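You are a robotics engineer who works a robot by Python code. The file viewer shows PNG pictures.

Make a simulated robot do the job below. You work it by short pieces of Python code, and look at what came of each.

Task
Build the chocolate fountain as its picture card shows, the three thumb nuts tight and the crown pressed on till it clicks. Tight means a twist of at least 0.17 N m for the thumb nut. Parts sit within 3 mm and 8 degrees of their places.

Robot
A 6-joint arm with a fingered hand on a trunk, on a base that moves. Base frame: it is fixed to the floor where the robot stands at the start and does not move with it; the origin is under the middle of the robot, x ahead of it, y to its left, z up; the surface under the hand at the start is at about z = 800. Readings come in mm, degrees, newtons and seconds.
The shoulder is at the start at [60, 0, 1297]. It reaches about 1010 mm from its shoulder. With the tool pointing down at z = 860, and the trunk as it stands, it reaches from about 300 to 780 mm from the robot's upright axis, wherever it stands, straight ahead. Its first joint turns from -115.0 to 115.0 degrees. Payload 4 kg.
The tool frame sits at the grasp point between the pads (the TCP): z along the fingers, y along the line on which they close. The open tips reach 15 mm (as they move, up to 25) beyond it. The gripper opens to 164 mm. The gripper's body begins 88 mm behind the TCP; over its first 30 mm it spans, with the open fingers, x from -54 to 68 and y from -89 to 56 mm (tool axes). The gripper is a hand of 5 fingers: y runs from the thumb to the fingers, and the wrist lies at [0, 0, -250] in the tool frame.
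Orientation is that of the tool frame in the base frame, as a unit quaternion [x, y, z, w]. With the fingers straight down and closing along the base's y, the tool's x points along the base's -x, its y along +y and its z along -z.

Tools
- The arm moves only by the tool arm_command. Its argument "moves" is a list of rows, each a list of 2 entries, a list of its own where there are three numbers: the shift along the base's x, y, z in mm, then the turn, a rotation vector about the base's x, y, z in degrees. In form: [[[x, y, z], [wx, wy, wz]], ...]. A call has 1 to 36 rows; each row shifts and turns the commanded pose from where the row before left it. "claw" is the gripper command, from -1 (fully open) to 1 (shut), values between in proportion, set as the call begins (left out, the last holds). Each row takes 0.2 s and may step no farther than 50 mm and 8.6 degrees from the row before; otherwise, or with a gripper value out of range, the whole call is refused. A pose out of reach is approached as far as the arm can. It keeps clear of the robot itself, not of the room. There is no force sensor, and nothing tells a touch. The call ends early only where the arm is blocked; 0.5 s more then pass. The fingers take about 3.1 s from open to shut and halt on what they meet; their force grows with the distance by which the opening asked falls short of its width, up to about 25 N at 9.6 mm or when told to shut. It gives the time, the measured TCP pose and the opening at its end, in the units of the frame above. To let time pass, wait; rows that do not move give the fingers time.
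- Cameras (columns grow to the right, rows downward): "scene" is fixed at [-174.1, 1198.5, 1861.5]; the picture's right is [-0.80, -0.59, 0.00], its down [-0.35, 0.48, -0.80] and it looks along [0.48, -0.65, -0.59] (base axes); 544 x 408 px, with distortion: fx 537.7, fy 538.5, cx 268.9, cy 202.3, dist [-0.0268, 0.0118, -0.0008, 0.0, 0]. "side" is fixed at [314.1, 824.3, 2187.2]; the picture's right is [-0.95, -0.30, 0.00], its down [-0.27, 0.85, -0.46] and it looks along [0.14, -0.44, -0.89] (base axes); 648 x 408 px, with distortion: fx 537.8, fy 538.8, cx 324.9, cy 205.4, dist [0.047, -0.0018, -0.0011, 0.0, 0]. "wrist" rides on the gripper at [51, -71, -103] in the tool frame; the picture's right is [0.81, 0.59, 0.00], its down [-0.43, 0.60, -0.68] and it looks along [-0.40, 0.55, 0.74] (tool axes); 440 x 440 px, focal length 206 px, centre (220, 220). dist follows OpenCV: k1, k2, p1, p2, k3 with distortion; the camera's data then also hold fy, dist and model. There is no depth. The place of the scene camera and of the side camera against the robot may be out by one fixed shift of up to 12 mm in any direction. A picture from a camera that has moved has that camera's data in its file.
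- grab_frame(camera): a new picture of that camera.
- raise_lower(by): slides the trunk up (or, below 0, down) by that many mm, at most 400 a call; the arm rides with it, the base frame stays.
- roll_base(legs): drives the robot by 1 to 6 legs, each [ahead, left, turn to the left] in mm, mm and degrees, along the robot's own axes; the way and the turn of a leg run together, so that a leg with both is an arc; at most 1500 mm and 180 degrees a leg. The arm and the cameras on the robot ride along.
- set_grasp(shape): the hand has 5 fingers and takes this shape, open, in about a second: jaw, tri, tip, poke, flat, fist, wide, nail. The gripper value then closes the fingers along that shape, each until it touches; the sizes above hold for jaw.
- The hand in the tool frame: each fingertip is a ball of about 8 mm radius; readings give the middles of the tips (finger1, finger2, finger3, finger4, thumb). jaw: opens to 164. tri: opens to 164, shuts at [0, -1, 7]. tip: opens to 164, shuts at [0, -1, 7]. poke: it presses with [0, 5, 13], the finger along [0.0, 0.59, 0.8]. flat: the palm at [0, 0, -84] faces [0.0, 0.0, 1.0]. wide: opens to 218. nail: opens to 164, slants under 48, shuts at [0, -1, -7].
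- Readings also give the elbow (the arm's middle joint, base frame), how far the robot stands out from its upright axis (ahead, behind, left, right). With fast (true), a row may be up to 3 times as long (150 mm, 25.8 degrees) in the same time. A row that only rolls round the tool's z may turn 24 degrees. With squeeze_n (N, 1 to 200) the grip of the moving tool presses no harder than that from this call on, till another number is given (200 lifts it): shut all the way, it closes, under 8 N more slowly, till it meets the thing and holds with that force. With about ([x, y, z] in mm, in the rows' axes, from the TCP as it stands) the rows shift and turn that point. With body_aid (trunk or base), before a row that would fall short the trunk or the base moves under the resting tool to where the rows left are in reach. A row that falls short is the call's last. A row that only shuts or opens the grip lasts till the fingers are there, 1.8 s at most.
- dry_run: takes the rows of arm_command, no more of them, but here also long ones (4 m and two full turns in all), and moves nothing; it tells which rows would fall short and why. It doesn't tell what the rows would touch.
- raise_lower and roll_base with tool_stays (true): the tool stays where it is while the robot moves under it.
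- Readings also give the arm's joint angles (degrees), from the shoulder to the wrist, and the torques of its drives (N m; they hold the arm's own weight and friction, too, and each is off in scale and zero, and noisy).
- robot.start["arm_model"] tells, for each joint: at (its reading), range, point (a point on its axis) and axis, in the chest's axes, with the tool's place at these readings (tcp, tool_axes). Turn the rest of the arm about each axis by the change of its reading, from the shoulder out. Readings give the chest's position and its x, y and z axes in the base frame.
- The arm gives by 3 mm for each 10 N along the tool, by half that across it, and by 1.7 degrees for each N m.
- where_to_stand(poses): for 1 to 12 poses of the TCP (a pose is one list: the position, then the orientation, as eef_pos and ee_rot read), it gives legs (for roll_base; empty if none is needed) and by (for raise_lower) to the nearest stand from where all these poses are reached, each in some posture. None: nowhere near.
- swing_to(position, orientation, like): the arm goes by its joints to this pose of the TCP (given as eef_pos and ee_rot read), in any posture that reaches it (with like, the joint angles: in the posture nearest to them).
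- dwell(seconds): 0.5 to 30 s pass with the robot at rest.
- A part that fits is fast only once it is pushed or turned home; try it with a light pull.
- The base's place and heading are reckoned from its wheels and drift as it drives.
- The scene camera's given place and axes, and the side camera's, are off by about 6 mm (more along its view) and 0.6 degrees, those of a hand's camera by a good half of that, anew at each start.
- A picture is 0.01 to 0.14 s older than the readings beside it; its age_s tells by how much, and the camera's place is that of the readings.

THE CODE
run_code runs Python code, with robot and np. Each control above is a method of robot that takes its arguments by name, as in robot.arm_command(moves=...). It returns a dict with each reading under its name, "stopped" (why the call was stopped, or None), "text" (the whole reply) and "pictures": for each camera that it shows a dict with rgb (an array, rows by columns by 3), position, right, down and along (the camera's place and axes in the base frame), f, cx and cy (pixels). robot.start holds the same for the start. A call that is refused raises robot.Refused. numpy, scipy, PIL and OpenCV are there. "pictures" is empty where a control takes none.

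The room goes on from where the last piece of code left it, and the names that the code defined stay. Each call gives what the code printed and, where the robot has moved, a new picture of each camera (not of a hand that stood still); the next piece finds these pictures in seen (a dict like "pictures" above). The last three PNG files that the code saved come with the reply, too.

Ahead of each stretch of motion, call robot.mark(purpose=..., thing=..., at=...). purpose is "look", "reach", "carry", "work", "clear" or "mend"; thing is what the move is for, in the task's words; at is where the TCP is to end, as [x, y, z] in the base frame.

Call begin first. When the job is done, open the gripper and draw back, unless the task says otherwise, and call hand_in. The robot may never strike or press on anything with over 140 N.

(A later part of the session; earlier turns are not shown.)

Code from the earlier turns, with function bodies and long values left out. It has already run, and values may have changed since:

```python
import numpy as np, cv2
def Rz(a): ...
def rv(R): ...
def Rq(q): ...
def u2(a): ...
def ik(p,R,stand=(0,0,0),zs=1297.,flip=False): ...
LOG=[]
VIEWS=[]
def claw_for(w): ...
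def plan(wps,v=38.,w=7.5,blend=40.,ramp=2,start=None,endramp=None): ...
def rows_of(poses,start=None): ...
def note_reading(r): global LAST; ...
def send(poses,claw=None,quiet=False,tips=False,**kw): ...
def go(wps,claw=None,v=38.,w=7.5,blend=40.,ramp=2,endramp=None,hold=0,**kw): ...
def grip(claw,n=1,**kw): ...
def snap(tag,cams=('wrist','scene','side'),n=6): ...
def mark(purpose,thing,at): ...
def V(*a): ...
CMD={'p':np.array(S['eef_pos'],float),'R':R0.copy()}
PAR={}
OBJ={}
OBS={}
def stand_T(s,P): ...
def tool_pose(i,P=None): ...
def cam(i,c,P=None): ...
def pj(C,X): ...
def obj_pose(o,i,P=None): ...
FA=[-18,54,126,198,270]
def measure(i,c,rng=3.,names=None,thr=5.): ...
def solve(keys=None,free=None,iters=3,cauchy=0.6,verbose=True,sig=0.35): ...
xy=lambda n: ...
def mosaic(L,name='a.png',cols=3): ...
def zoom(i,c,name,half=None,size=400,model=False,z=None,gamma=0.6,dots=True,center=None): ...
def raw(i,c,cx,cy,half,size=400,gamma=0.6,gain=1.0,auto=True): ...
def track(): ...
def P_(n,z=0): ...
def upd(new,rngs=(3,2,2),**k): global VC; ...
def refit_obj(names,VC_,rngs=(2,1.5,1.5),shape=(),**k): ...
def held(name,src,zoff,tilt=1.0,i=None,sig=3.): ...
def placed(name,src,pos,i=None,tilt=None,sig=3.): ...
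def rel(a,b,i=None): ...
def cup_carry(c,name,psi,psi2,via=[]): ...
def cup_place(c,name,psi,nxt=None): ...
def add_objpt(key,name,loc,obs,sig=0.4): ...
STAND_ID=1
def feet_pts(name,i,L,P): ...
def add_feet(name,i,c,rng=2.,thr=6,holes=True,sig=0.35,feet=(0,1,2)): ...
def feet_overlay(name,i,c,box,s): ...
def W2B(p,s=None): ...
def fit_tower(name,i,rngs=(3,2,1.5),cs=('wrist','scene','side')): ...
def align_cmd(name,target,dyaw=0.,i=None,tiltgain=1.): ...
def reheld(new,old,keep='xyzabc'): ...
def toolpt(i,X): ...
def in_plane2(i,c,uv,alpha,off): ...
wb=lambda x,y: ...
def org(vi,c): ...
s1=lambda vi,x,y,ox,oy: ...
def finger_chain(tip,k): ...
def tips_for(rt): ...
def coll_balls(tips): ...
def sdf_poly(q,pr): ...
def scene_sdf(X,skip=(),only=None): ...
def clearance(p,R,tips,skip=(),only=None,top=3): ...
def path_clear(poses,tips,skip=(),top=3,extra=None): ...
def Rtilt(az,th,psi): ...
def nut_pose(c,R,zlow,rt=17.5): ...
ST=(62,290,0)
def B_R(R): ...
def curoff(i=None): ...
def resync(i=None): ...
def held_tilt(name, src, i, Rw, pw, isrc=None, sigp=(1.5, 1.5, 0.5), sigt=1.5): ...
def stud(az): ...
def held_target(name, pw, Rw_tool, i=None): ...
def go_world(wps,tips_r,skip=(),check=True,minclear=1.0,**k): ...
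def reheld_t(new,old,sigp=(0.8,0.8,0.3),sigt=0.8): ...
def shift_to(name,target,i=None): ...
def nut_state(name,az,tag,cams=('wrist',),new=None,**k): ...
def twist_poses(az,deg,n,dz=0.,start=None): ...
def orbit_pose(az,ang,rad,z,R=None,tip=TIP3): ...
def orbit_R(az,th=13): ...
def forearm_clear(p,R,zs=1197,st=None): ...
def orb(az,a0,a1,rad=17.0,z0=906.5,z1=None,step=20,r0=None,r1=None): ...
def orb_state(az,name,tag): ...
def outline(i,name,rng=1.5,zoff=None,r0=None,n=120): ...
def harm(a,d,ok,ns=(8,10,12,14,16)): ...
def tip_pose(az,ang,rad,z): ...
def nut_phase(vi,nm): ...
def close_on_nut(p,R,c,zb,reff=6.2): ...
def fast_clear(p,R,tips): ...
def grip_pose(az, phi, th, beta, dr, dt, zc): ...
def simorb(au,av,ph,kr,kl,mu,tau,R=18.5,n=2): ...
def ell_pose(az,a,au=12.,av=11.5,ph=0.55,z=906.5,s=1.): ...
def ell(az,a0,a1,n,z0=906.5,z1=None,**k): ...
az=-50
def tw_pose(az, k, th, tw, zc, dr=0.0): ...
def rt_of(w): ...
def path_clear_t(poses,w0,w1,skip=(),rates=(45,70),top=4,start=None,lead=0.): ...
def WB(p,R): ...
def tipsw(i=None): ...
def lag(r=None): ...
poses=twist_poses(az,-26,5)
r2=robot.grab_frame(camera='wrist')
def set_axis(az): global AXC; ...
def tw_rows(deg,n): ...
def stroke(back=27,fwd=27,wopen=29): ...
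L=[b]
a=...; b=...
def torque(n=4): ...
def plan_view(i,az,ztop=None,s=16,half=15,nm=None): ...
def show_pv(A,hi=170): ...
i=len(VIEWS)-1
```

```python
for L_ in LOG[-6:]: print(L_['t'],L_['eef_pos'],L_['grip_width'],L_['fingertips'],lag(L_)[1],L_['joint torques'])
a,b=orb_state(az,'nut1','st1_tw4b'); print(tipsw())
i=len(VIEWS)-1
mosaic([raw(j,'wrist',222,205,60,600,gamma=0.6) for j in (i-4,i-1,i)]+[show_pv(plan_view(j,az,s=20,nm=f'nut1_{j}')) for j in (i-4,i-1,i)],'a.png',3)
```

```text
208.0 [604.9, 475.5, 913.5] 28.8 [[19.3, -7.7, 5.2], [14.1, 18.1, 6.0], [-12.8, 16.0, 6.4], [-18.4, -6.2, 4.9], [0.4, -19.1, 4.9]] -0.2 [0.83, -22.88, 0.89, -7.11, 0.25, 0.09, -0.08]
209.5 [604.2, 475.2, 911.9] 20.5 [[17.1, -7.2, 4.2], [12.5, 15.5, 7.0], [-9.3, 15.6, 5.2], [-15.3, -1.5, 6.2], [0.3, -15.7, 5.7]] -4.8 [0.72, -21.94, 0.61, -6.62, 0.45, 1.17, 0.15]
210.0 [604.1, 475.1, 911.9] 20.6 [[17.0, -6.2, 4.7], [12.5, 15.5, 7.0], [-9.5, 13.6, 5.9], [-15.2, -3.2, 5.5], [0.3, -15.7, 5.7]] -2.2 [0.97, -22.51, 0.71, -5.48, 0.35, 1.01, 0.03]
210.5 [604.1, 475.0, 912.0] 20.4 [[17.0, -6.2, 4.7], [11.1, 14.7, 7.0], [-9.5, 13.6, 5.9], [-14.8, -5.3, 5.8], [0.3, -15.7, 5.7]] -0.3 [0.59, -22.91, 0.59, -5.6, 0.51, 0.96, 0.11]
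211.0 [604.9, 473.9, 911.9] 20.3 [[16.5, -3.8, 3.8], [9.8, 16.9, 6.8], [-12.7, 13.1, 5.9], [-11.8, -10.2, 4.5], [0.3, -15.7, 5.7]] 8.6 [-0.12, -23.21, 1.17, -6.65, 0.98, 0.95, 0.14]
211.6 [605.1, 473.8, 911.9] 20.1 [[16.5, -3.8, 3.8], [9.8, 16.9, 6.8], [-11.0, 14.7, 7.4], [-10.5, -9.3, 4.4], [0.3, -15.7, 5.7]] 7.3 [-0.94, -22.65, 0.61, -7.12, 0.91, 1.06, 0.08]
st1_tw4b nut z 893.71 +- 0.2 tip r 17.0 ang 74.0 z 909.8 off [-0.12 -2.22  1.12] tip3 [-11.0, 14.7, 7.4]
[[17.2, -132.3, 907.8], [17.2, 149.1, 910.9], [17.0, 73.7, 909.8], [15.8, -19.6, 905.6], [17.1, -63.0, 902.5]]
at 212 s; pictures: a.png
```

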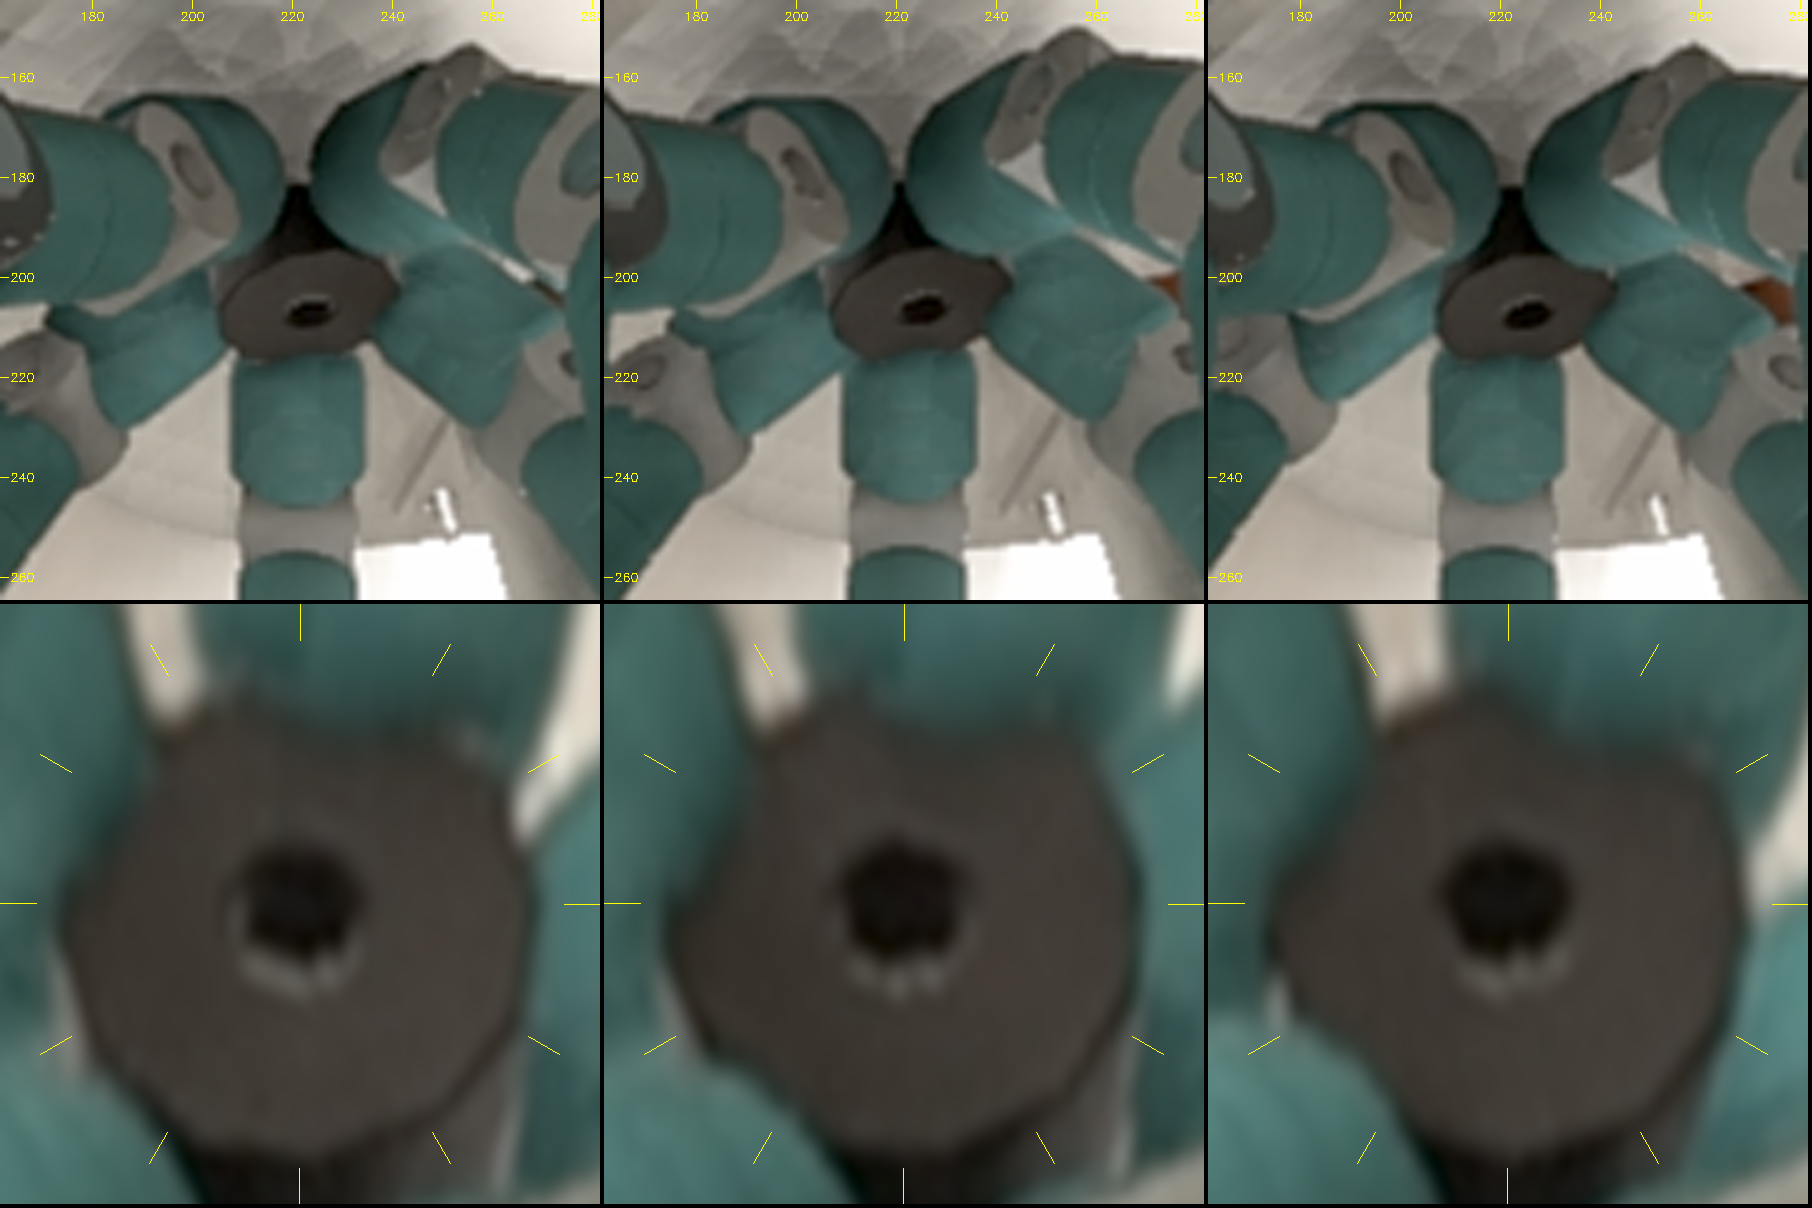

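```python
def rd(tag):
    print(tag,'t',LAST['t'],'w',LAST['grip_width'],'tq',LAST['joint torques'][4:],'lag',lag(),'d',np.round(np.array(LAST['eef_pos'])-CMD['p'],1))
    orb_state(az,'nut1',tag); i=len(VIEWS)-1; return show_pv(plan_view(i,az,nm=f'nut1_{i}'))
L=[]
mark('work','thumb nut',CMD['p'])
send([(CMD['p'],CMD['R'])]+tw_rows(26,4),claw_for(29),quiet=True); L.append(rd('open'))
send([(CMD['p'],CMD['R'])]+tw_rows(-14,2),1.0,quiet=True); L.append(rd('mid'))
send(tw_rows(-10,2),quiet=True); L.append(rd('end'))
mosaic(L,'a.png',3)
```

```text
open t 213.7 w 28.1 tq [0.12, 0.03, 0.08] lag (array([ 3.3,  1.7,  2.9, 17.9, -0.3]), np.float64(5.1)) d [-0.6 -0.   1.9]
open nut z 893.54 +- 0.2 tip r 20.3 ang 100.0 z 912.1 off [-0.57 -1.69  2.22] tip3 [-13.7, 17.0, 6.9]
mid t 215.3 w 23.4 tq [0.43, 1.38, 0.14] lag (array([-12. ,  -6.3,   4.8,  -2.9,  -2.5]), np.float64(-3.8)) d [ 0.5 -0.4  1.1]
mid nut z 893.8 +- 0.2 tip r 15.4 ang 78.0 z 910.8 off [ 0.51 -1.39  0.84] tip3 [-10.7, 12.4, 5.4]
end t 216.2 w 23.4 tq [0.77, 1.95, 0.25] lag (array([-3.8, -1.2,  8.6,  3.2, -2.5]), np.float64(0.8)) d [1.1 0.  1.3]
end nut z 893.76 +- 0.2 tip r 17.2 ang 65.0 z 911.0 off [ 0.37 -1.92  0.87] tip3 [-12.8, 13.0, 5.3]
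at 216 s; pictures: scene, wrist, side, a.png
```

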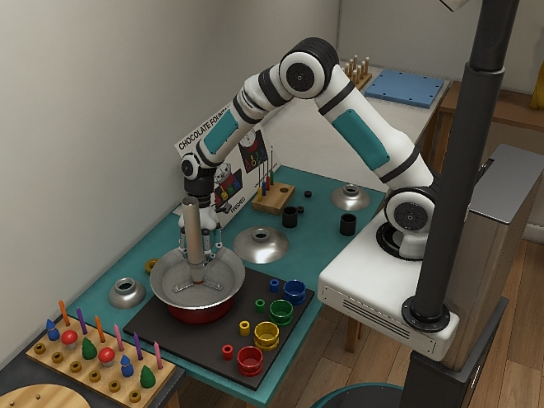

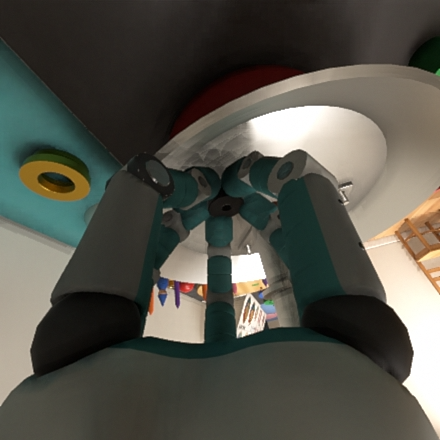

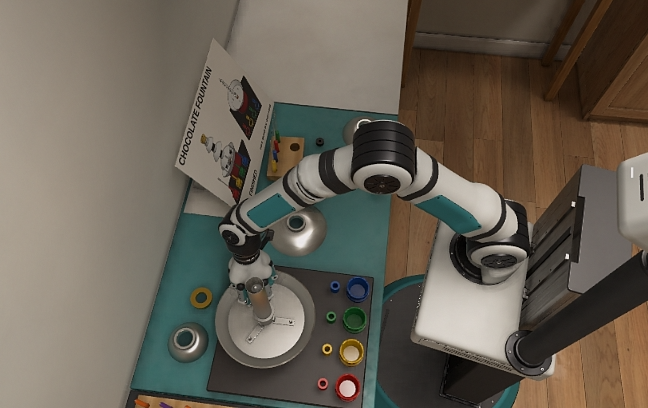

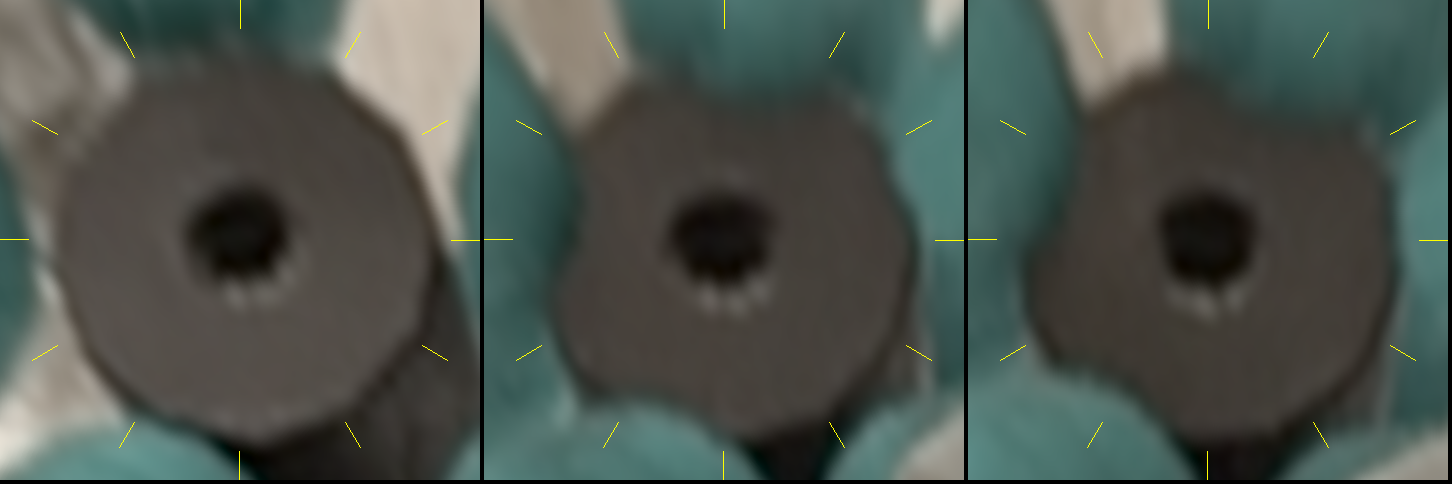

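```python
torque(4)
for L_ in LOG[-5:]: print(L_['t'],L_['eef_pos'],L_['grip_width'],L_['fingertips'],lag(L_)[1],L_['joint torques'][4:])
L.append(rd('end2')); mosaic(L,'a.png',2)
```

```text
J7 [0.25 0.23 0.25 0.25 0.2 ] mean [ -1.33 -22.24   0.6   -5.46   0.97   1.71   0.24] lag (array([-0.6, -1.6,  7.8,  5.7, -2.5]), np.float64(1.7))
216.2 [605.4, 475.7, 912.7] 23.4 [[16.0, -6.4, 3.7], [11.7, 15.4, 6.2], [-12.8, 13.0, 5.3], [-14.2, -5.5, 4.8], [-0.7, -16.0, 4.9]] 0.8 [0.77, 1.95, 0.25]
216.8 [605.4, 475.7, 912.7] 23.4 [[16.0, -6.4, 3.7], [11.8, 15.3, 6.4], [-11.3, 13.7, 4.3], [-14.2, -5.5, 4.8], [-0.7, -16.0, 4.9]] -0.3 [0.97, 1.74, 0.23]
217.3 [605.4, 475.6, 912.7] 23.4 [[16.9, -5.7, 3.5], [11.8, 15.3, 6.4], [-12.2, 12.7, 4.7], [-13.0, -5.7, 5.2], [-0.7, -16.0, 4.9]] 1.7 [0.99, 1.6, 0.25]
217.8 [605.4, 475.6, 912.7] 23.4 [[16.9, -5.7, 3.5], [11.8, 15.3, 6.4], [-12.2, 12.7, 4.7], [-13.0, -5.7, 5.2], [-0.7, -16.0, 4.9]] 1.7 [1.04, 1.65, 0.25]
218.3 [605.4, 475.6, 912.7] 23.5 [[16.9, -5.7, 3.5], [11.8, 15.3, 6.4], [-12.2, 12.7, 4.7], [-13.0, -5.7, 5.2], [-0.7, -16.0, 4.9]] 1.7 [1.06, 1.62, 0.2]
end2 t 218.3 w 23.5 tq [1.06, 1.62, 0.2] lag (array([-0.6, -1.6,  7.8,  5.7, -2.5]), np.float64(1.7)) d [ 1.1 -0.1  1.3]
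end2 nut z 893.75 +- 0.2 tip r 16.4 ang 65.0 z 911.6 off [ 0.38 -1.98  0.91] tip3 [-12.2, 12.7, 4.7]
at 218 s; pictures: scene, wrist, side, a.png
```

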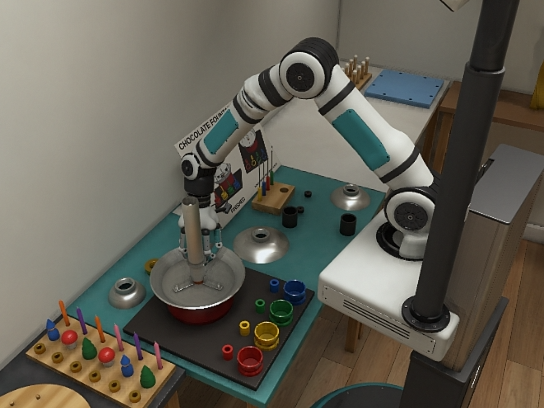

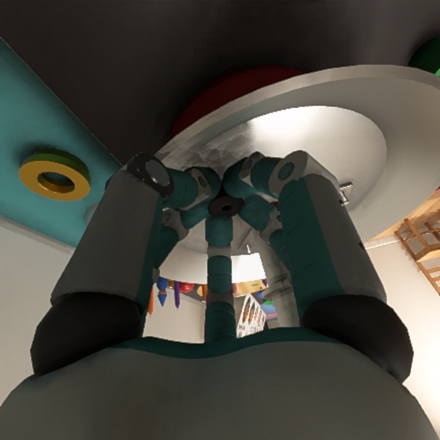

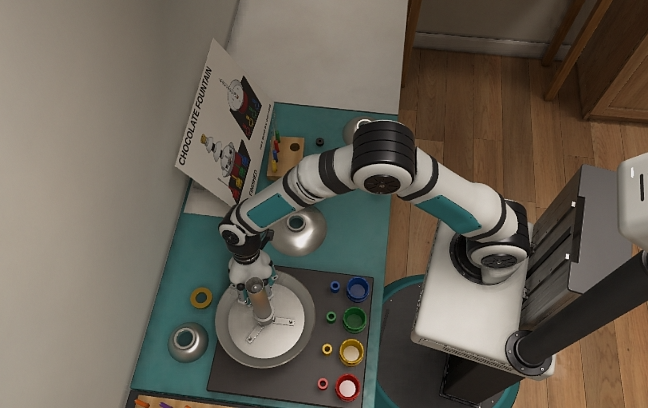

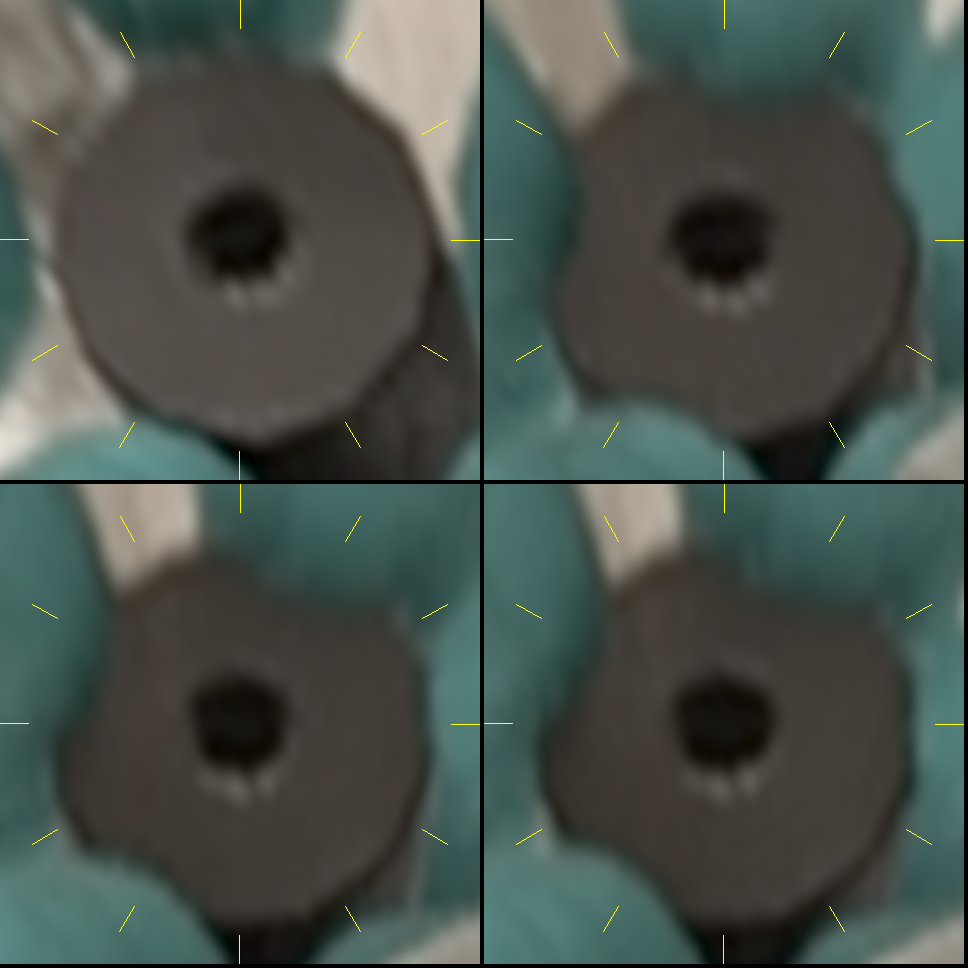

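```python
L=[]
mark('work','thumb nut',CMD['p'])
send([(CMD['p'],CMD['R'])]+tw_rows(22,3),claw_for(30),quiet=True); L.append(rd('open'))
send([(CMD['p'],CMD['R'])]+tw_rows(-21,4),1.0,quiet=True); L.append(rd('end'))
torque(2)
mosaic(L,'a.png',3)
```

```text
open t 220.3 w 29.5 tq [0.51, 0.41, -0.01] lag (array([-0.9, -0.2,  5. ,  8. ,  0.3]), np.float64(2.5)) d [-0.5 -1.2  2.1]
open nut z 893.69 +- 0.2 tip r 19.5 ang 95.0 z 912.9 off [-0.67 -2.05  2.22] tip3 [-14.1, 16.2, 5.8]
end t 221.8 w 26.5 tq [0.39, -0.41, 0.21] lag (array([ -8.4, -10.1,  -9.9, -10.8,  -0.3]), np.float64(-7.9)) d [-0.3  0.   1.1]
end nut z 893.81 +- 0.21 tip r 16.1 ang 91.0 z 914.0 off [-1.5  -0.95  1.18] tip3 [-7.8, 15.9, 3.4]
J7 [0.21 0.24 0.25] mean [  1.64 -23.57   0.53  -8.9    0.62  -0.51   0.23] lag (array([-4.2,  1. , -6.7, 10.1, -0.7]), np.float64(-0.1))
at 223 s; pictures: scene, wrist, side, a.png
```

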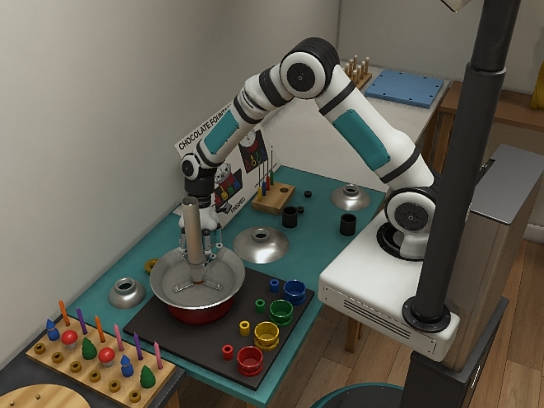

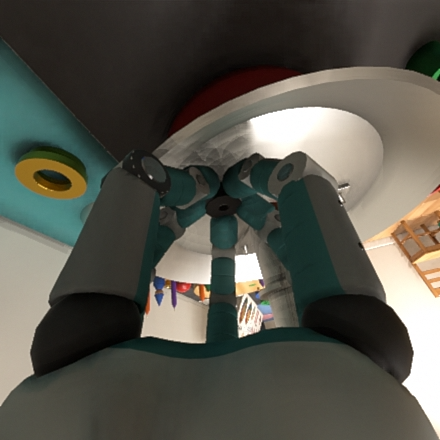

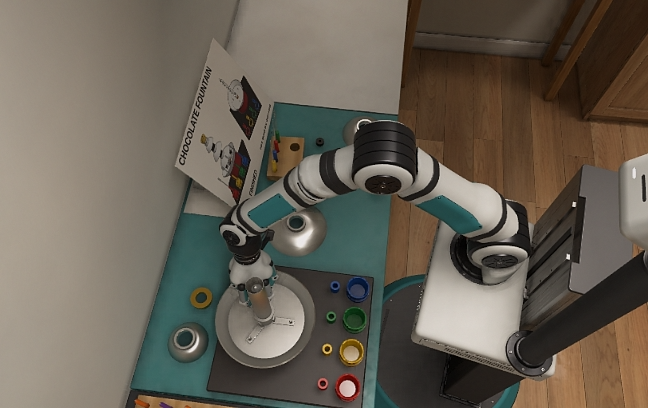

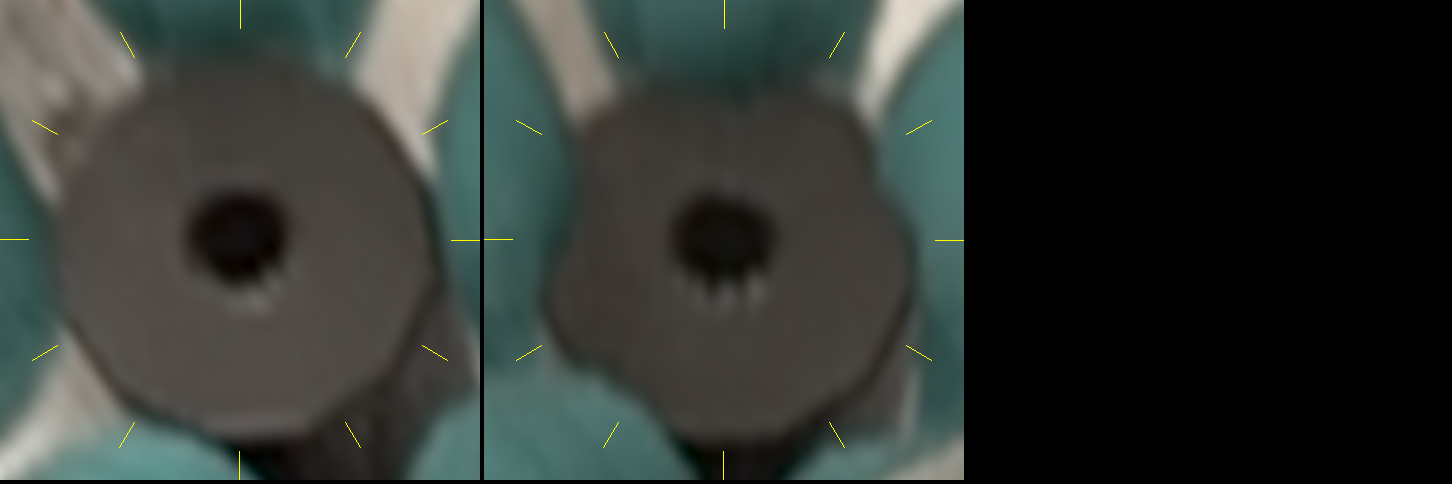

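```python
np.set_printoptions(suppress=True,linewidth=160)
zs=LAST['chest position'][2]
def ikq(p,R,zs_=None):
    q=ik(W2B(p),B_R(R),ST,zs_ or LAST['chest position'][2]); return np.round(q,1) if q is not None else None
for az_ in (190,70):
    print('az',az_)
    for nm,(p,R) in dict(place=(nut_pose(stud(az_),Rtilt(az_,11.5,az_+90),909),Rtilt(az_,11.5,az_+90)),orbit=(orbit_pose(az_,0,0,906),orbit_R(az_)),t0=tw_pose(az_,-1,17.5,12,907,1),t1=tw_pose(az_,-1,17.5,-14,907,1)).items():
        print(' ',nm,np.round(p),ikq(p,R),clearance(p,R,90. if nm=='orbit' else 19.,top=3))
for n,la,psi in (('nutB',-90,0),('nutB',-110,-20),('nutB',-130,-40),('nutB',-150,-60),('nutA',130,-140),('nutA',110,-160),('nutA',150,-120),('nutA',-170,-80)):
    R=Rtilt(la,11.5,psi); p=nut_pose(P_(n),R,808.2); print(n,la,ikq(p,R),clearance(p,R,24.,skip=(n,'table'),top=3))
print(LAST['text'])
```

```text
az 190
Traceback (most recent call last):
  File "code107", line 8, in <module>
    print(' ',nm,np.round(p),ikq(p,R),clearance(p,R,90. if nm=='orbit' else 19.,top=3))
                             ~~~^^^^^
  File "code107", line 4, in ikq
    q=ik(W2B(p),B_R(R),ST,zs_ or LAST['chest position'][2]); return np.round(q,1) if q is not None else None
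                                                                    ~~~~~~~~^^^^^
ValueError: setting an array element with a sequence. The requested array has an inhomogeneous shape after 1 dimensions. The detected shape was (2,) + inhomogeneous part.
at 223 s; pictures: none, as the robot has not moved
```

```python
print(ik(CMD['p'],CMD['R'],ST,1196.5))
def ikq(p,R,zs_=None):
    q=ik(W2B(p),B_R(R),ST,zs_ or LAST['chest position'][2])
    return None if q is None else np.round(q[0],0).tolist()
for az_ in (190,70):
    print('az',az_)
    for nm,(p,R) in dict(place=(nut_pose(stud(az_),Rtilt(az_,11.5,az_+90),909),Rtilt(az_,11.5,az_+90)),orbit=(orbit_pose(az_,0,0,906),orbit_R(az_)),t0=tw_pose(az_,-1,17.5,12,907,1),t1=tw_pose(az_,-1,17.5,-14,907,1)).items():
        print(' ',nm,np.round(p),ikq(p,R),clearance(p,R,90. if nm=='orbit' else 19.,top=3))
for n,la,psi in (('nutB',-90,0),('nutB',-110,-20),('nutB',-130,-40),('nutB',-150,-60),('nutA',130,-140),('nutA',110,-160),('nutA',150,-120),('nutA',-170,-80)):
    R=Rtilt(la,11.5,psi); p=nut_pose(P_(n),R,808.2); print(n,la,ikq(p,R),clearance(p,R,24.,skip=(n,'table'),top=3))
print(LAST['text'])
```

```text
(array([ -13.01,   39.27,    0.  ,  102.85,   23.99,   45.37, -123.89]), 35.62635416980679)
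az 190
  place [503. 512. 919.] [-33.0, 23.0, 0.0, 129.0, -15.0, 17.0, 37.0] [(5.8, 'tower2', 'f2mid'), (8.6, 'foot2', 'f5dist'), (9.9, 'basin', 'f5dist')]
  orbit [419. 497. 933.] [-32.0, 23.0, 0.0, 126.0, 7.0, 43.0, -20.0] [(3.5, 'foot2', 'f3dist'), (7.6, 'basin', 'f3dist'), (31.2, 'tower2', 'wrist')]
  t0 [501. 511. 913.] [-32.0, 23.0, 0.0, 134.0, -28.0, 7.0, 37.0] [(2.1, 'basin', 'f5mid'), (2.5, 'tower2', 'f3mid'), (3.0, 'foot2', 'f5dist')]
  t1 [501. 513. 913.] [-37.0, 24.0, 0.0, 132.0, -47.0, 16.0, 85.0] [(1.2, 'tower2', 'f2mid'), (2.3, 'basin', 'f5mid'), (2.8, 'foot2', 'f5dist')]
az 70
  place [584. 580. 919.] [-35.0, 44.0, 0.0, 91.0, -8.0, 55.0, 150.0] [(5.8, 'tower2', 'f2mid'), (8.5, 'foot1', 'f5dist'), (9.9, 'basin', 'f5dist')]
  orbit [613. 660. 933.] [-34.0, 41.0, 0.0, 95.0, 14.0, 34.0, 97.0] [(3.5, 'foot1', 'f3dist'), (7.6, 'basin', 'f3dist'), (31.2, 'tower2', 'wrist')]
  t0 [584. 582. 913.] [-38.0, 47.0, 0.0, 88.0, -14.0, 59.0, 145.0] [(2.1, 'basin', 'f5mid'), (2.5, 'tower2', 'f3mid'), (2.9, 'foot1', 'f5dist')]
  t1 [585. 582. 913.] [-35.0, 50.0, 0.0, 83.0, -7.0, 64.0, 163.0] [(1.2, 'tower2', 'f2mid'), (2.3, 'basin', 'f5mid'), (2.8, 'foot1', 'f5dist')]
nutB -90 [34.0, 53.0, 0.0, 94.0, 15.0, 41.0, -136.0] [(7.7, 'block', 'f4mid'), (9.8, 'sp1', 'f2mid'), (29.7, 'nutA', 'f5mid')]
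nutB -110 [35.0, 51.0, 0.0, 97.0, 19.0, 36.0, -121.0] [(-2.4, 'sp1', 'f2mid'), (8.6, 'block', 'f3mid'), (39.8, 'nutA', 'f4mid')]
nutB -130 [35.0, 50.0, 0.0, 101.0, 23.0, 30.0, -105.0] [(-6.0, 'sp1', 'f2mid'), (7.2, 'block', 'f3mid'), (31.5, 'nutA', 'f4mid')]
nutB -150 [35.0, 48.0, 0.0, 105.0, 26.0, 24.0, -88.0] [(1.8, 'sp1', 'f2mid'), (10.1, 'block', 'f3mid'), (32.3, 'nutA', 'f4mid')]
nutA 130 [35.0, 52.0, 0.0, 95.0, -8.0, 22.0, 23.0] [(8.0, 'block', 'f1mid'), (32.0, 'nutB', 'f5mid'), (32.5, 'tierM', 'f4mid')]
nutA 110 [33.0, 53.0, 0.0, 93.0, -16.0, 26.0, 51.0] [(-1.2, 'block', 'f1mid'), (24.6, 'nutB', 'f5mid'), (38.8, 'tierM', 'f4mid')]
nutA 150 [36.0, 52.0, 0.0, 95.0, 3.0, 21.0, -9.0] [(2.8, 'block', 'f2mid'), (31.6, 'tierM', 'f4mid'), (37.6, 'nutB', 'f1mid')]
nutA -170 [40.0, 54.0, 0.0, 91.0, 19.0, 28.0, -65.0] [(7.9, 'block', 'f2mid'), (33.5, 'nutB', 'f1mid'), (34.5, 'tierM', 'f5mid')]
t: 222.8
eef_pos: [602.6, 475.4, 913.2]
ee_rot: [-0.252, 0.956, 0.147, -0.035]
grip_width: 26.6
shape: jaw
fingertips: [[15.2, -6.2, 4.2], [10.8, 15.4, 5.4], [-9.1, 16.2, 4.1], [-14.6, -7.8, 4.1], [-0.2, -15.7, 4.2]]
joint angles: [-13.1, 38.8, 0.0, 103.7, 24.0, 44.8, -124.9]
joint torques: [1.14, -23.45, 0.42, -9.03, 0.92, -0.52, 0.25]
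elbow: [366.3, 344.4, 1449.2]
trunk travel left (down, up): [-726.0, 264.0]
robot x, y, heading: [63.0, 288.0, -0.1]
stands out: [629.0, 331.0, 308.0, 308.0]
chest position: [63.0, 291.6, 1197.3]
chest axes: [[1.0, -0.0032, -0.0015], [0.0032, 1.0, -0.0013], [0.0015, 0.0013, 1.0]]
at 223 s; pictures: none, as the robot has not moved
```

```python
mark('clear','thumb nut',CMD['p']-35*CMD['R'][:,2])
Rc=stand_T(STAND_ID,PAR)[0]@CMD['R']; pc=tool_pose(len(VIEWS)-1)[1]
RB=Rtilt(-90,11.5,0); pB=nut_pose(P_('nutB'),RB,808.2)
wps=[(pc-40*Rc[:,2],Rc,12),(V(603,380,975),Rtilt(-75,14,18),60),(V(588,80,905),RB,40),(pB-45*RB[:,2],RB,15),(pB-17*RB[:,2],RB)]
w2=[WB(w[0],w[1])+tuple(w[2:]) for w in wps]
poses=[(CMD['p'],CMD['R'])]+plan(w2,v=40,ramp=3,endramp=4)
print(len(poses),path_clear(poses[2:],24.,skip=('nut1_%d'%(len(VIEWS)-1),),top=6))
print(robot.dry_run(moves=rows_of(poses))['text'])
```

```text
18 [(3.8, 'tower2', 'f2mid', 0), (8.2, 'basin', 'f5mid', 0), (9.0, 'nutB', 'f5dist', 15), (13.8, 'sp1', 'f2mid', 15), (15.2, 'block', 'f4mid', 15), (16.6, 'foot0', 'f5dist', 0)]
every row is in reach
fingertips at the last pose, as now bent (base frame): [[566.0, 15.0, 831.0], [571.0, 36.0, 834.0], [591.0, 36.0, 836.0], [596.0, 13.0, 831.0], [582.0, 5.0, 829.0]]
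at 223 s; pictures: scene, wrist, side
```

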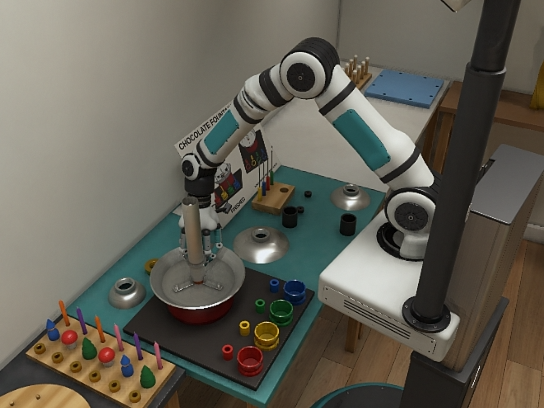

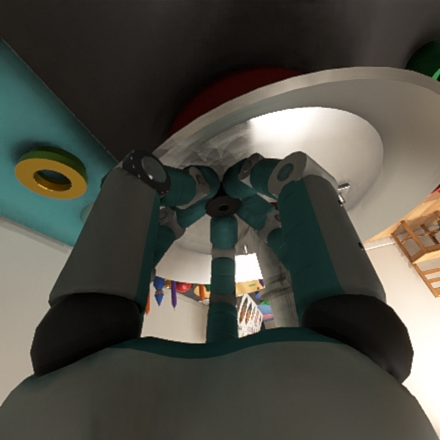

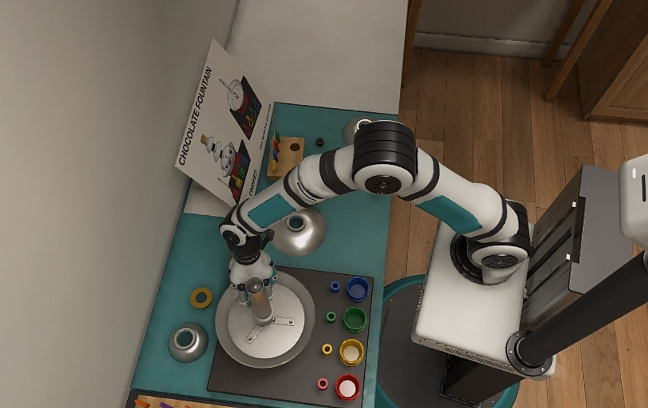

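```python
mark('clear','thumb nut',CMD['p'])
send(poses[:1],claw_for(33),quiet=True)
pv=rd('st1_done')
mark('reach','thumb nut',poses[-1][0])
r=send(poses[1:],tips=True)
snap('nutB_hover'); i=len(VIEWS)-1
upd([(i,'wrist')],rngs=(3,1.5))
Rt,pt=tool_pose(i); pB=nut_pose(P_('nutB'),RB,808.2); print('nutB',P_('nutB'),'err',pt-(pB-17*RB[:,2]),rv(Rt@RB.T),'off',curoff())
mosaic([pv,zoom(i,'wrist','nutB',40,size=480)],'a.png',2)
```

```text
st1_done t 224.1 w 32.8 tq [-0.01, -0.07, 0.05] lag (array([-1.2, -1.1, -4.1, 12.4,  0.3]), np.float64(1.2)) d [-0.1 -0.6  1.5]
st1_done nut z 893.49 +- 0.2 tip r 19.4 ang 84.0 z 914.7 off [-1.   -0.96  1.81] tip3 [-11.0, 17.7, 4.0]
t=228.7 pos=[581.7, 18.8, 837.5] d=[-1.7, -1.8, 2.8] dR=[0.09, 0.1, 0.31] yaw=0.1 w=32.2 q=[34.8, 50.5, 0.0, 94.6, 14.1, 42.4, -136.1] tq=[0.21, -23.9, 0.91, -6.11, 0.11, 0.15, 0.07] zs=1198.5 
   tips [[22.2, -6.7, 5.9], [14.4, 18.8, 6.1], [-15.2, 20.6, 6.7], [-22.7, -9.0, 5.7], [0.1, -23.4, 6.9]]
n 50007 median|r| 0.134 max step scene.z 1.44
n 50004 median|r| 0.133 max step Tier.hs 0.09
nutB [584.57  25.35   0.  ] err [-1.71 -1.57  1.95] [0.1  0.04 0.19] off [-1.67 -1.46  1.95]
at 229 s; pictures: scene, wrist, side, a.png
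```

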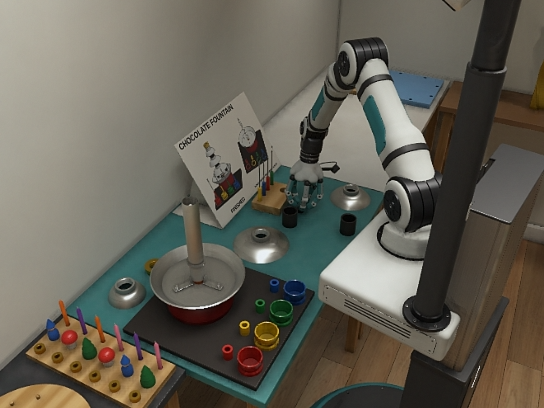

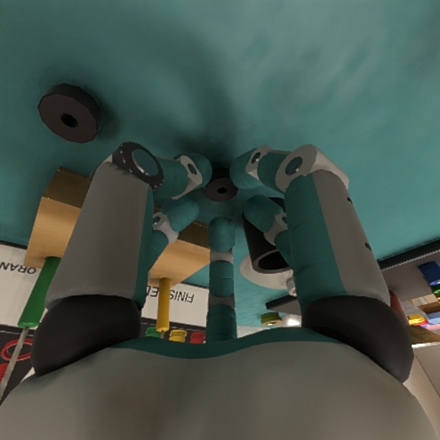

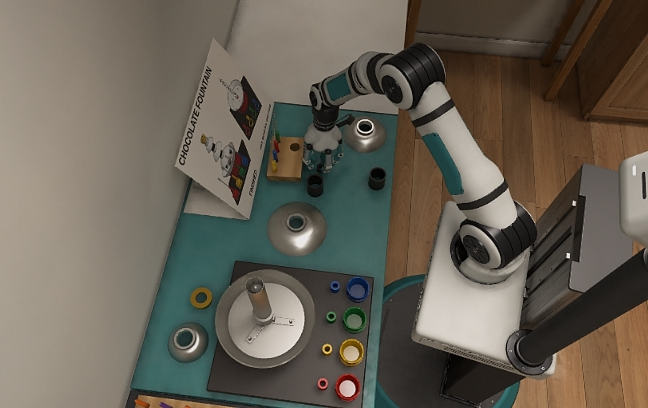

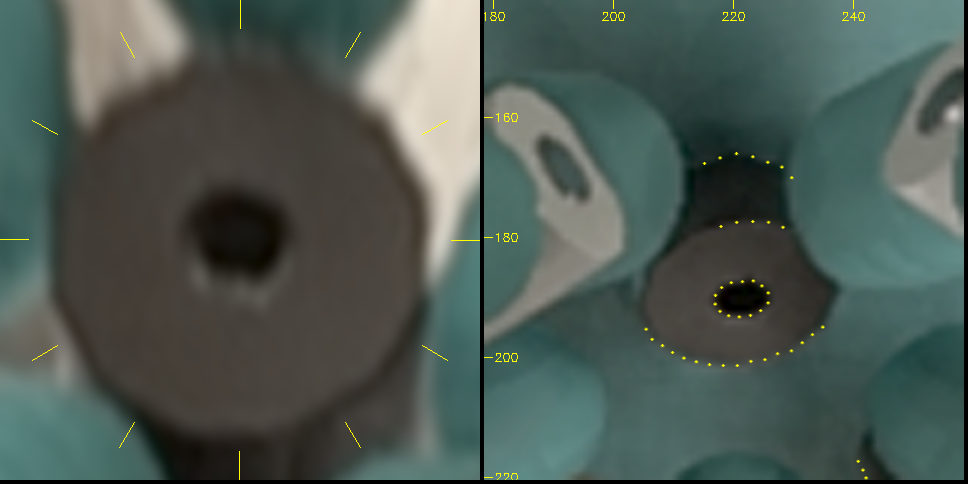

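```python
off=curoff()*V(0.7,0.7,1.0)
pt_=W2B(pB+V(0,0,0.3))-off
mark('reach','thumb nut',pt_)
r=go([(pt_,B_R(RB))],v=7,ramp=1,tips=True)
snap('nutB_low',cams=('wrist',)); i=len(VIEWS)-1; upd([(i,'wrist')],rngs=(2,))
Rt,pt=tool_pose(i); print('err',pt-pB)
e=pt-pB
if np.hypot(e[0],e[1])<1.8 and e[2]<2.0:
    r=grip(1.0,1,squeeze_n=8)
    snap('nutB_grip',cams=('wrist',)); i=len(VIEWS)-1
    Rw,pw=obj_pose(OBJ['nutB'],i-1); held_tilt('nutB_g','nutB',i,Rw,pw)
    for rng in (2.5,1.5):
        measure(i,'wrist',rng); solve([kk for kk in OBS if kk[0]==i],free=lambda n:n.split('.')[0] in('nutB_g',f'v{i}'),verbose=False)
    R_,p_=obj_pose(OBJ['nutB_g'],i); print(p_,np.degrees(R_[:2,2]),tool_pose(i)[1]-pB)
    mosaic([zoom(i-1,'wrist','nutB',40,size=480),zoom(i,'wrist','nutB_g',40,size=480)],'a.png',2)
```

```text
t=230.0 pos=[584.2, 24.6, 819.9] d=[-0.4, -0.5, 3.5] dR=[-0.14, -0.01, 0.26] yaw=0.1 w=32.5 q=[34.2, 52.5, 0.0, 93.9, 14.5, 40.8, -136.1] tq=[-0.57, -21.6, 0.61, -5.04, 0.23, 0.14, 0.02] zs=1198.6 
   tips [[22.2, -6.7, 5.9], [14.4, 18.8, 6.1], [-15.2, 20.6, 6.7], [-22.7, -9.0, 5.7], [0.1, -23.1, 5.9]]
n 50233 median|r| 0.134 max step v75.y 0.8
err [ 0.76 -0.84  1.79]
t=231.1 pos=[584.4, 23.3, 818.6] d=[-0.2, -1.8, 2.2] dR=[-0.02, 0.1, 0.28] yaw=0.1 w=21.5 q=[34.2, 52.6, 0.0, 93.9, 14.6, 40.8, -136.2] tq=[0.52, -22.85, 0.59, -5.2, 0.13, 0.23, -0.07] zs=1198.4 
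   tips [[17.7, -6.0, 6.2], [11.1, 13.1, 6.3], [-9.9, 14.8, 5.3], [-16.5, -5.6, 5.8], [-0.3, -18.1, 5.5]]
[585.76  25.03 798.03] [-0.81 -1.55] [ 0.76 -0.3   0.98]
at 231 s; pictures: scene, wrist, side, a.png
```

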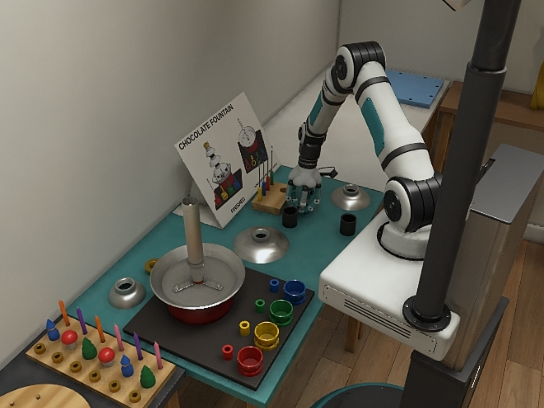

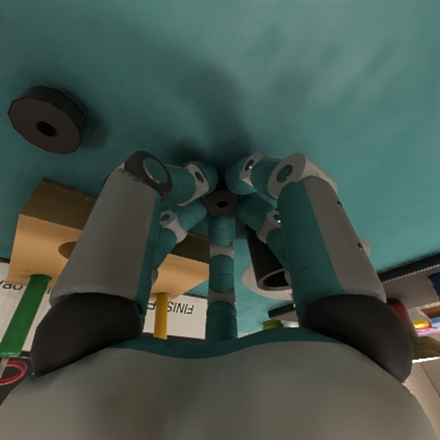

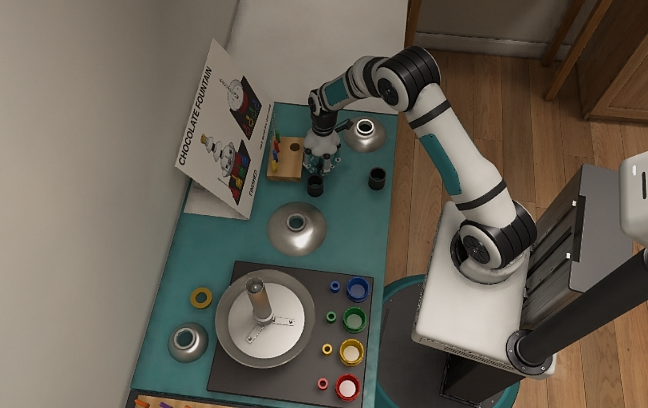

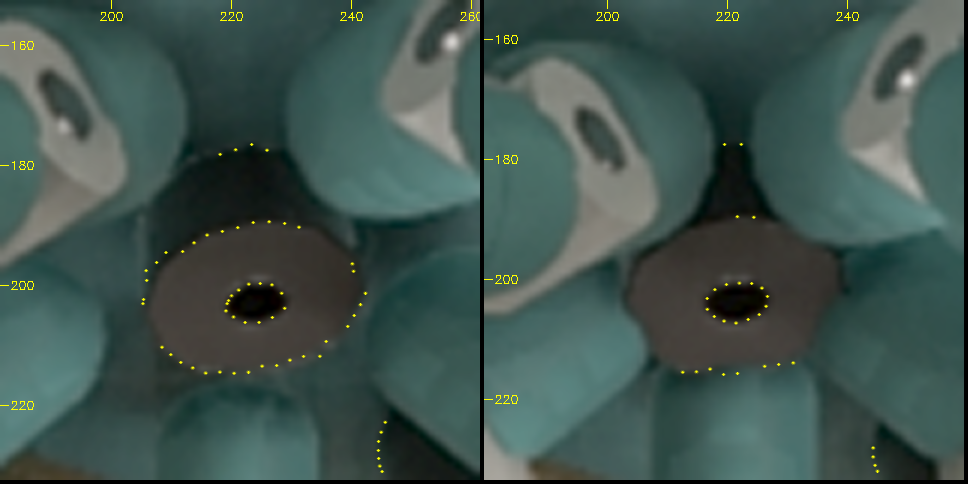

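```python
mark('carry','thumb nut',CMD['p']+V(0,0,22))
r=go([(CMD['p']+V(0,-2,22),CMD['R'])],v=9,ramp=1,endramp=0,tips=True)
i=nut_state('nutB_g',190,'nutB_lift',new='nutB_h',sigp=(1.0,1.0,0.8),sigt=3)
mosaic([zoom(i-1,'wrist','nutB_g',40,size=480),zoom(i,'wrist','nutB_h',40,size=480)],'a.png',2)
```

```text
t=232.2 pos=[585.5, 22.0, 839.5] d=[0.9, -1.1, 1.1] dR=[0.09, -0.01, 0.26] yaw=0.1 w=21.5 q=[34.3, 50.0, 0.0, 94.8, 14.2, 42.6, -135.7] tq=[0.6, -23.34, 0.69, -7.11, 0.0, 0.22, 0.01] zs=1198.5 
   tips [[17.7, -6.0, 6.2], [11.1, 13.1, 6.3], [-9.9, 14.8, 5.3], [-16.5, -5.6, 5.8], [-0.3, -18.1, 5.5]]
nutB_lift nut-stud [  80.75 -488.84  819.95] tilt [-1.25 -2.32] off [-0.97 -0.39  1.89] in hand [np.float64(-0.1), np.float64(0.11), np.float64(-20.35), np.float64(0.54), np.float64(-0.25)]
at 232 s; pictures: scene, wrist, side, a.png
```

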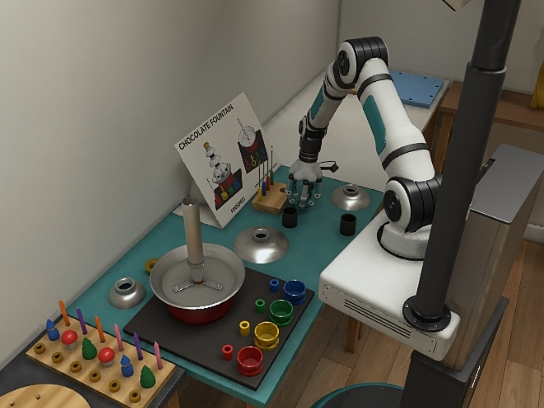

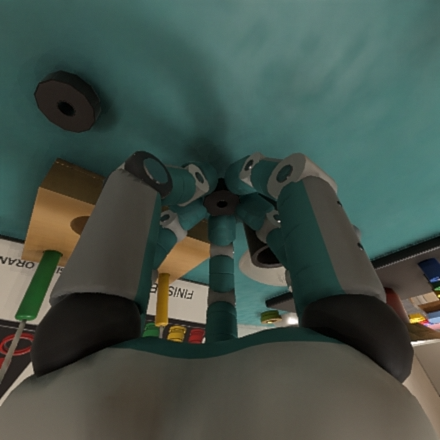

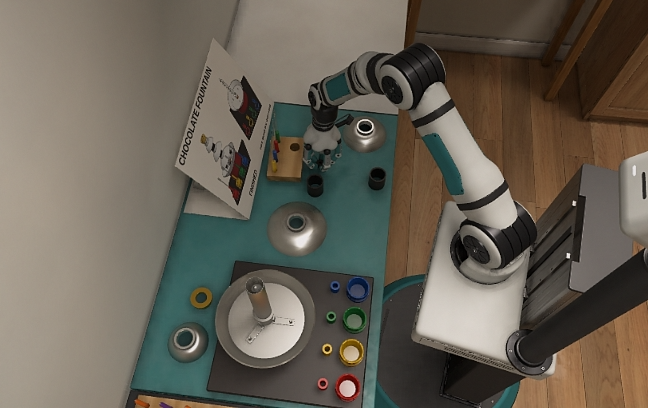

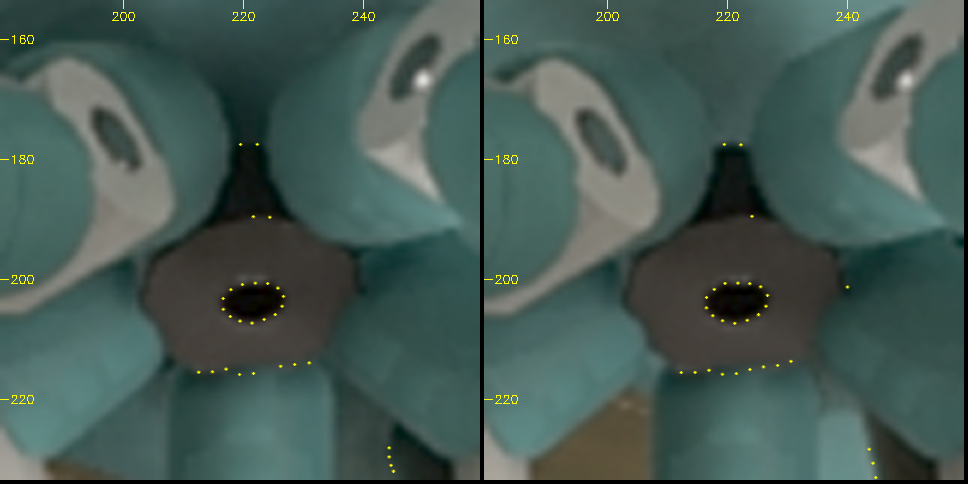

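```python
az=190
R2=Rtilt(az,11.5,az+90)
pst=held_target('nutB_h',stud(az)+V(0,0,911),R2)
wps=[(V(578,12,890),Rtilt(-98,11.5,-8),35),(V(500,330,975),Rtilt(-150,11.5,-60),80),(pst+V(0,0,55)+28*u2(az)+V(0,-15,0),R2,25),(pst+V(0,0,14)+2*u2(az),R2,6),(pst,R2)]
w2=[WB(w[0],w[1])+tuple(w[2:]) for w in wps]
poses=plan(w2,v=40,ramp=2,endramp=5)
print(len(poses),path_clear(poses,18.5,top=6))
print([ikq(*[stand_T(STAND_ID,PAR)[0]@p+stand_T(STAND_ID,PAR)[1],stand_T(STAND_ID,PAR)[0]@R]) for p,R in poses[::3]])
rr=robot.dry_run(moves=rows_of(poses)); print(rr['text'])
print(np.round([p for p,R in poses]))
```

```text
19 [(5.3, 'tower2', 'f3mid', 18), (19.5, 'foot2', 'f5dist', 18), (19.9, 'aug2', 'palm', 18), (20.5, 'sp1', 'f2dist', 0), (22.2, 'basin', 'f5mid', 18), (30.9, 'block', 'f4dist', 0)]
[[35.0, 49.0, 0.0, 95.0, 14.0, 43.0, -134.0], [31.0, 35.0, 0.0, 111.0, 18.0, 38.0, -117.0], [20.0, 22.0, 0.0, 128.0, 23.0, 29.0, -93.0], [3.0, 11.0, 0.0, 138.0, 18.0, 23.0, -54.0], [-19.0, 7.0, 0.0, 140.0, 0.0, 22.0, -0.0], [-33.0, 15.0, 0.0, 133.0, -12.0, 22.0, 33.0], [-33.0, 22.0, 0.0, 129.0, -14.0, 19.0, 36.0]]
every row is in reach
fingertips at the last pose, as now bent (base frame): [[495.0, 529.0, 926.0], [516.0, 525.0, 930.0], [520.0, 505.0, 930.0], [501.0, 494.0, 926.0], [487.0, 509.0, 923.0]]
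[[583.  20. 851.]
 [578.  17. 876.]
 [569.  43. 898.]
 [560.  80. 908.]
 [551. 117. 918.]
 [542. 154. 928.]
 [534. 191. 938.]
 [525. 227. 948.]
 [516. 264. 957.]
 [507. 301. 966.]
 [500. 339. 973.]
 [493. 377. 978.]
 [487. 416. 981.]
 [482. 455. 984.]
 [480. 487. 982.]
 [489. 503. 965.]
 [499. 510. 950.]
 [503. 512. 938.]
 [504. 513. 931.]]
at 232 s; pictures: scene, wrist, side
```

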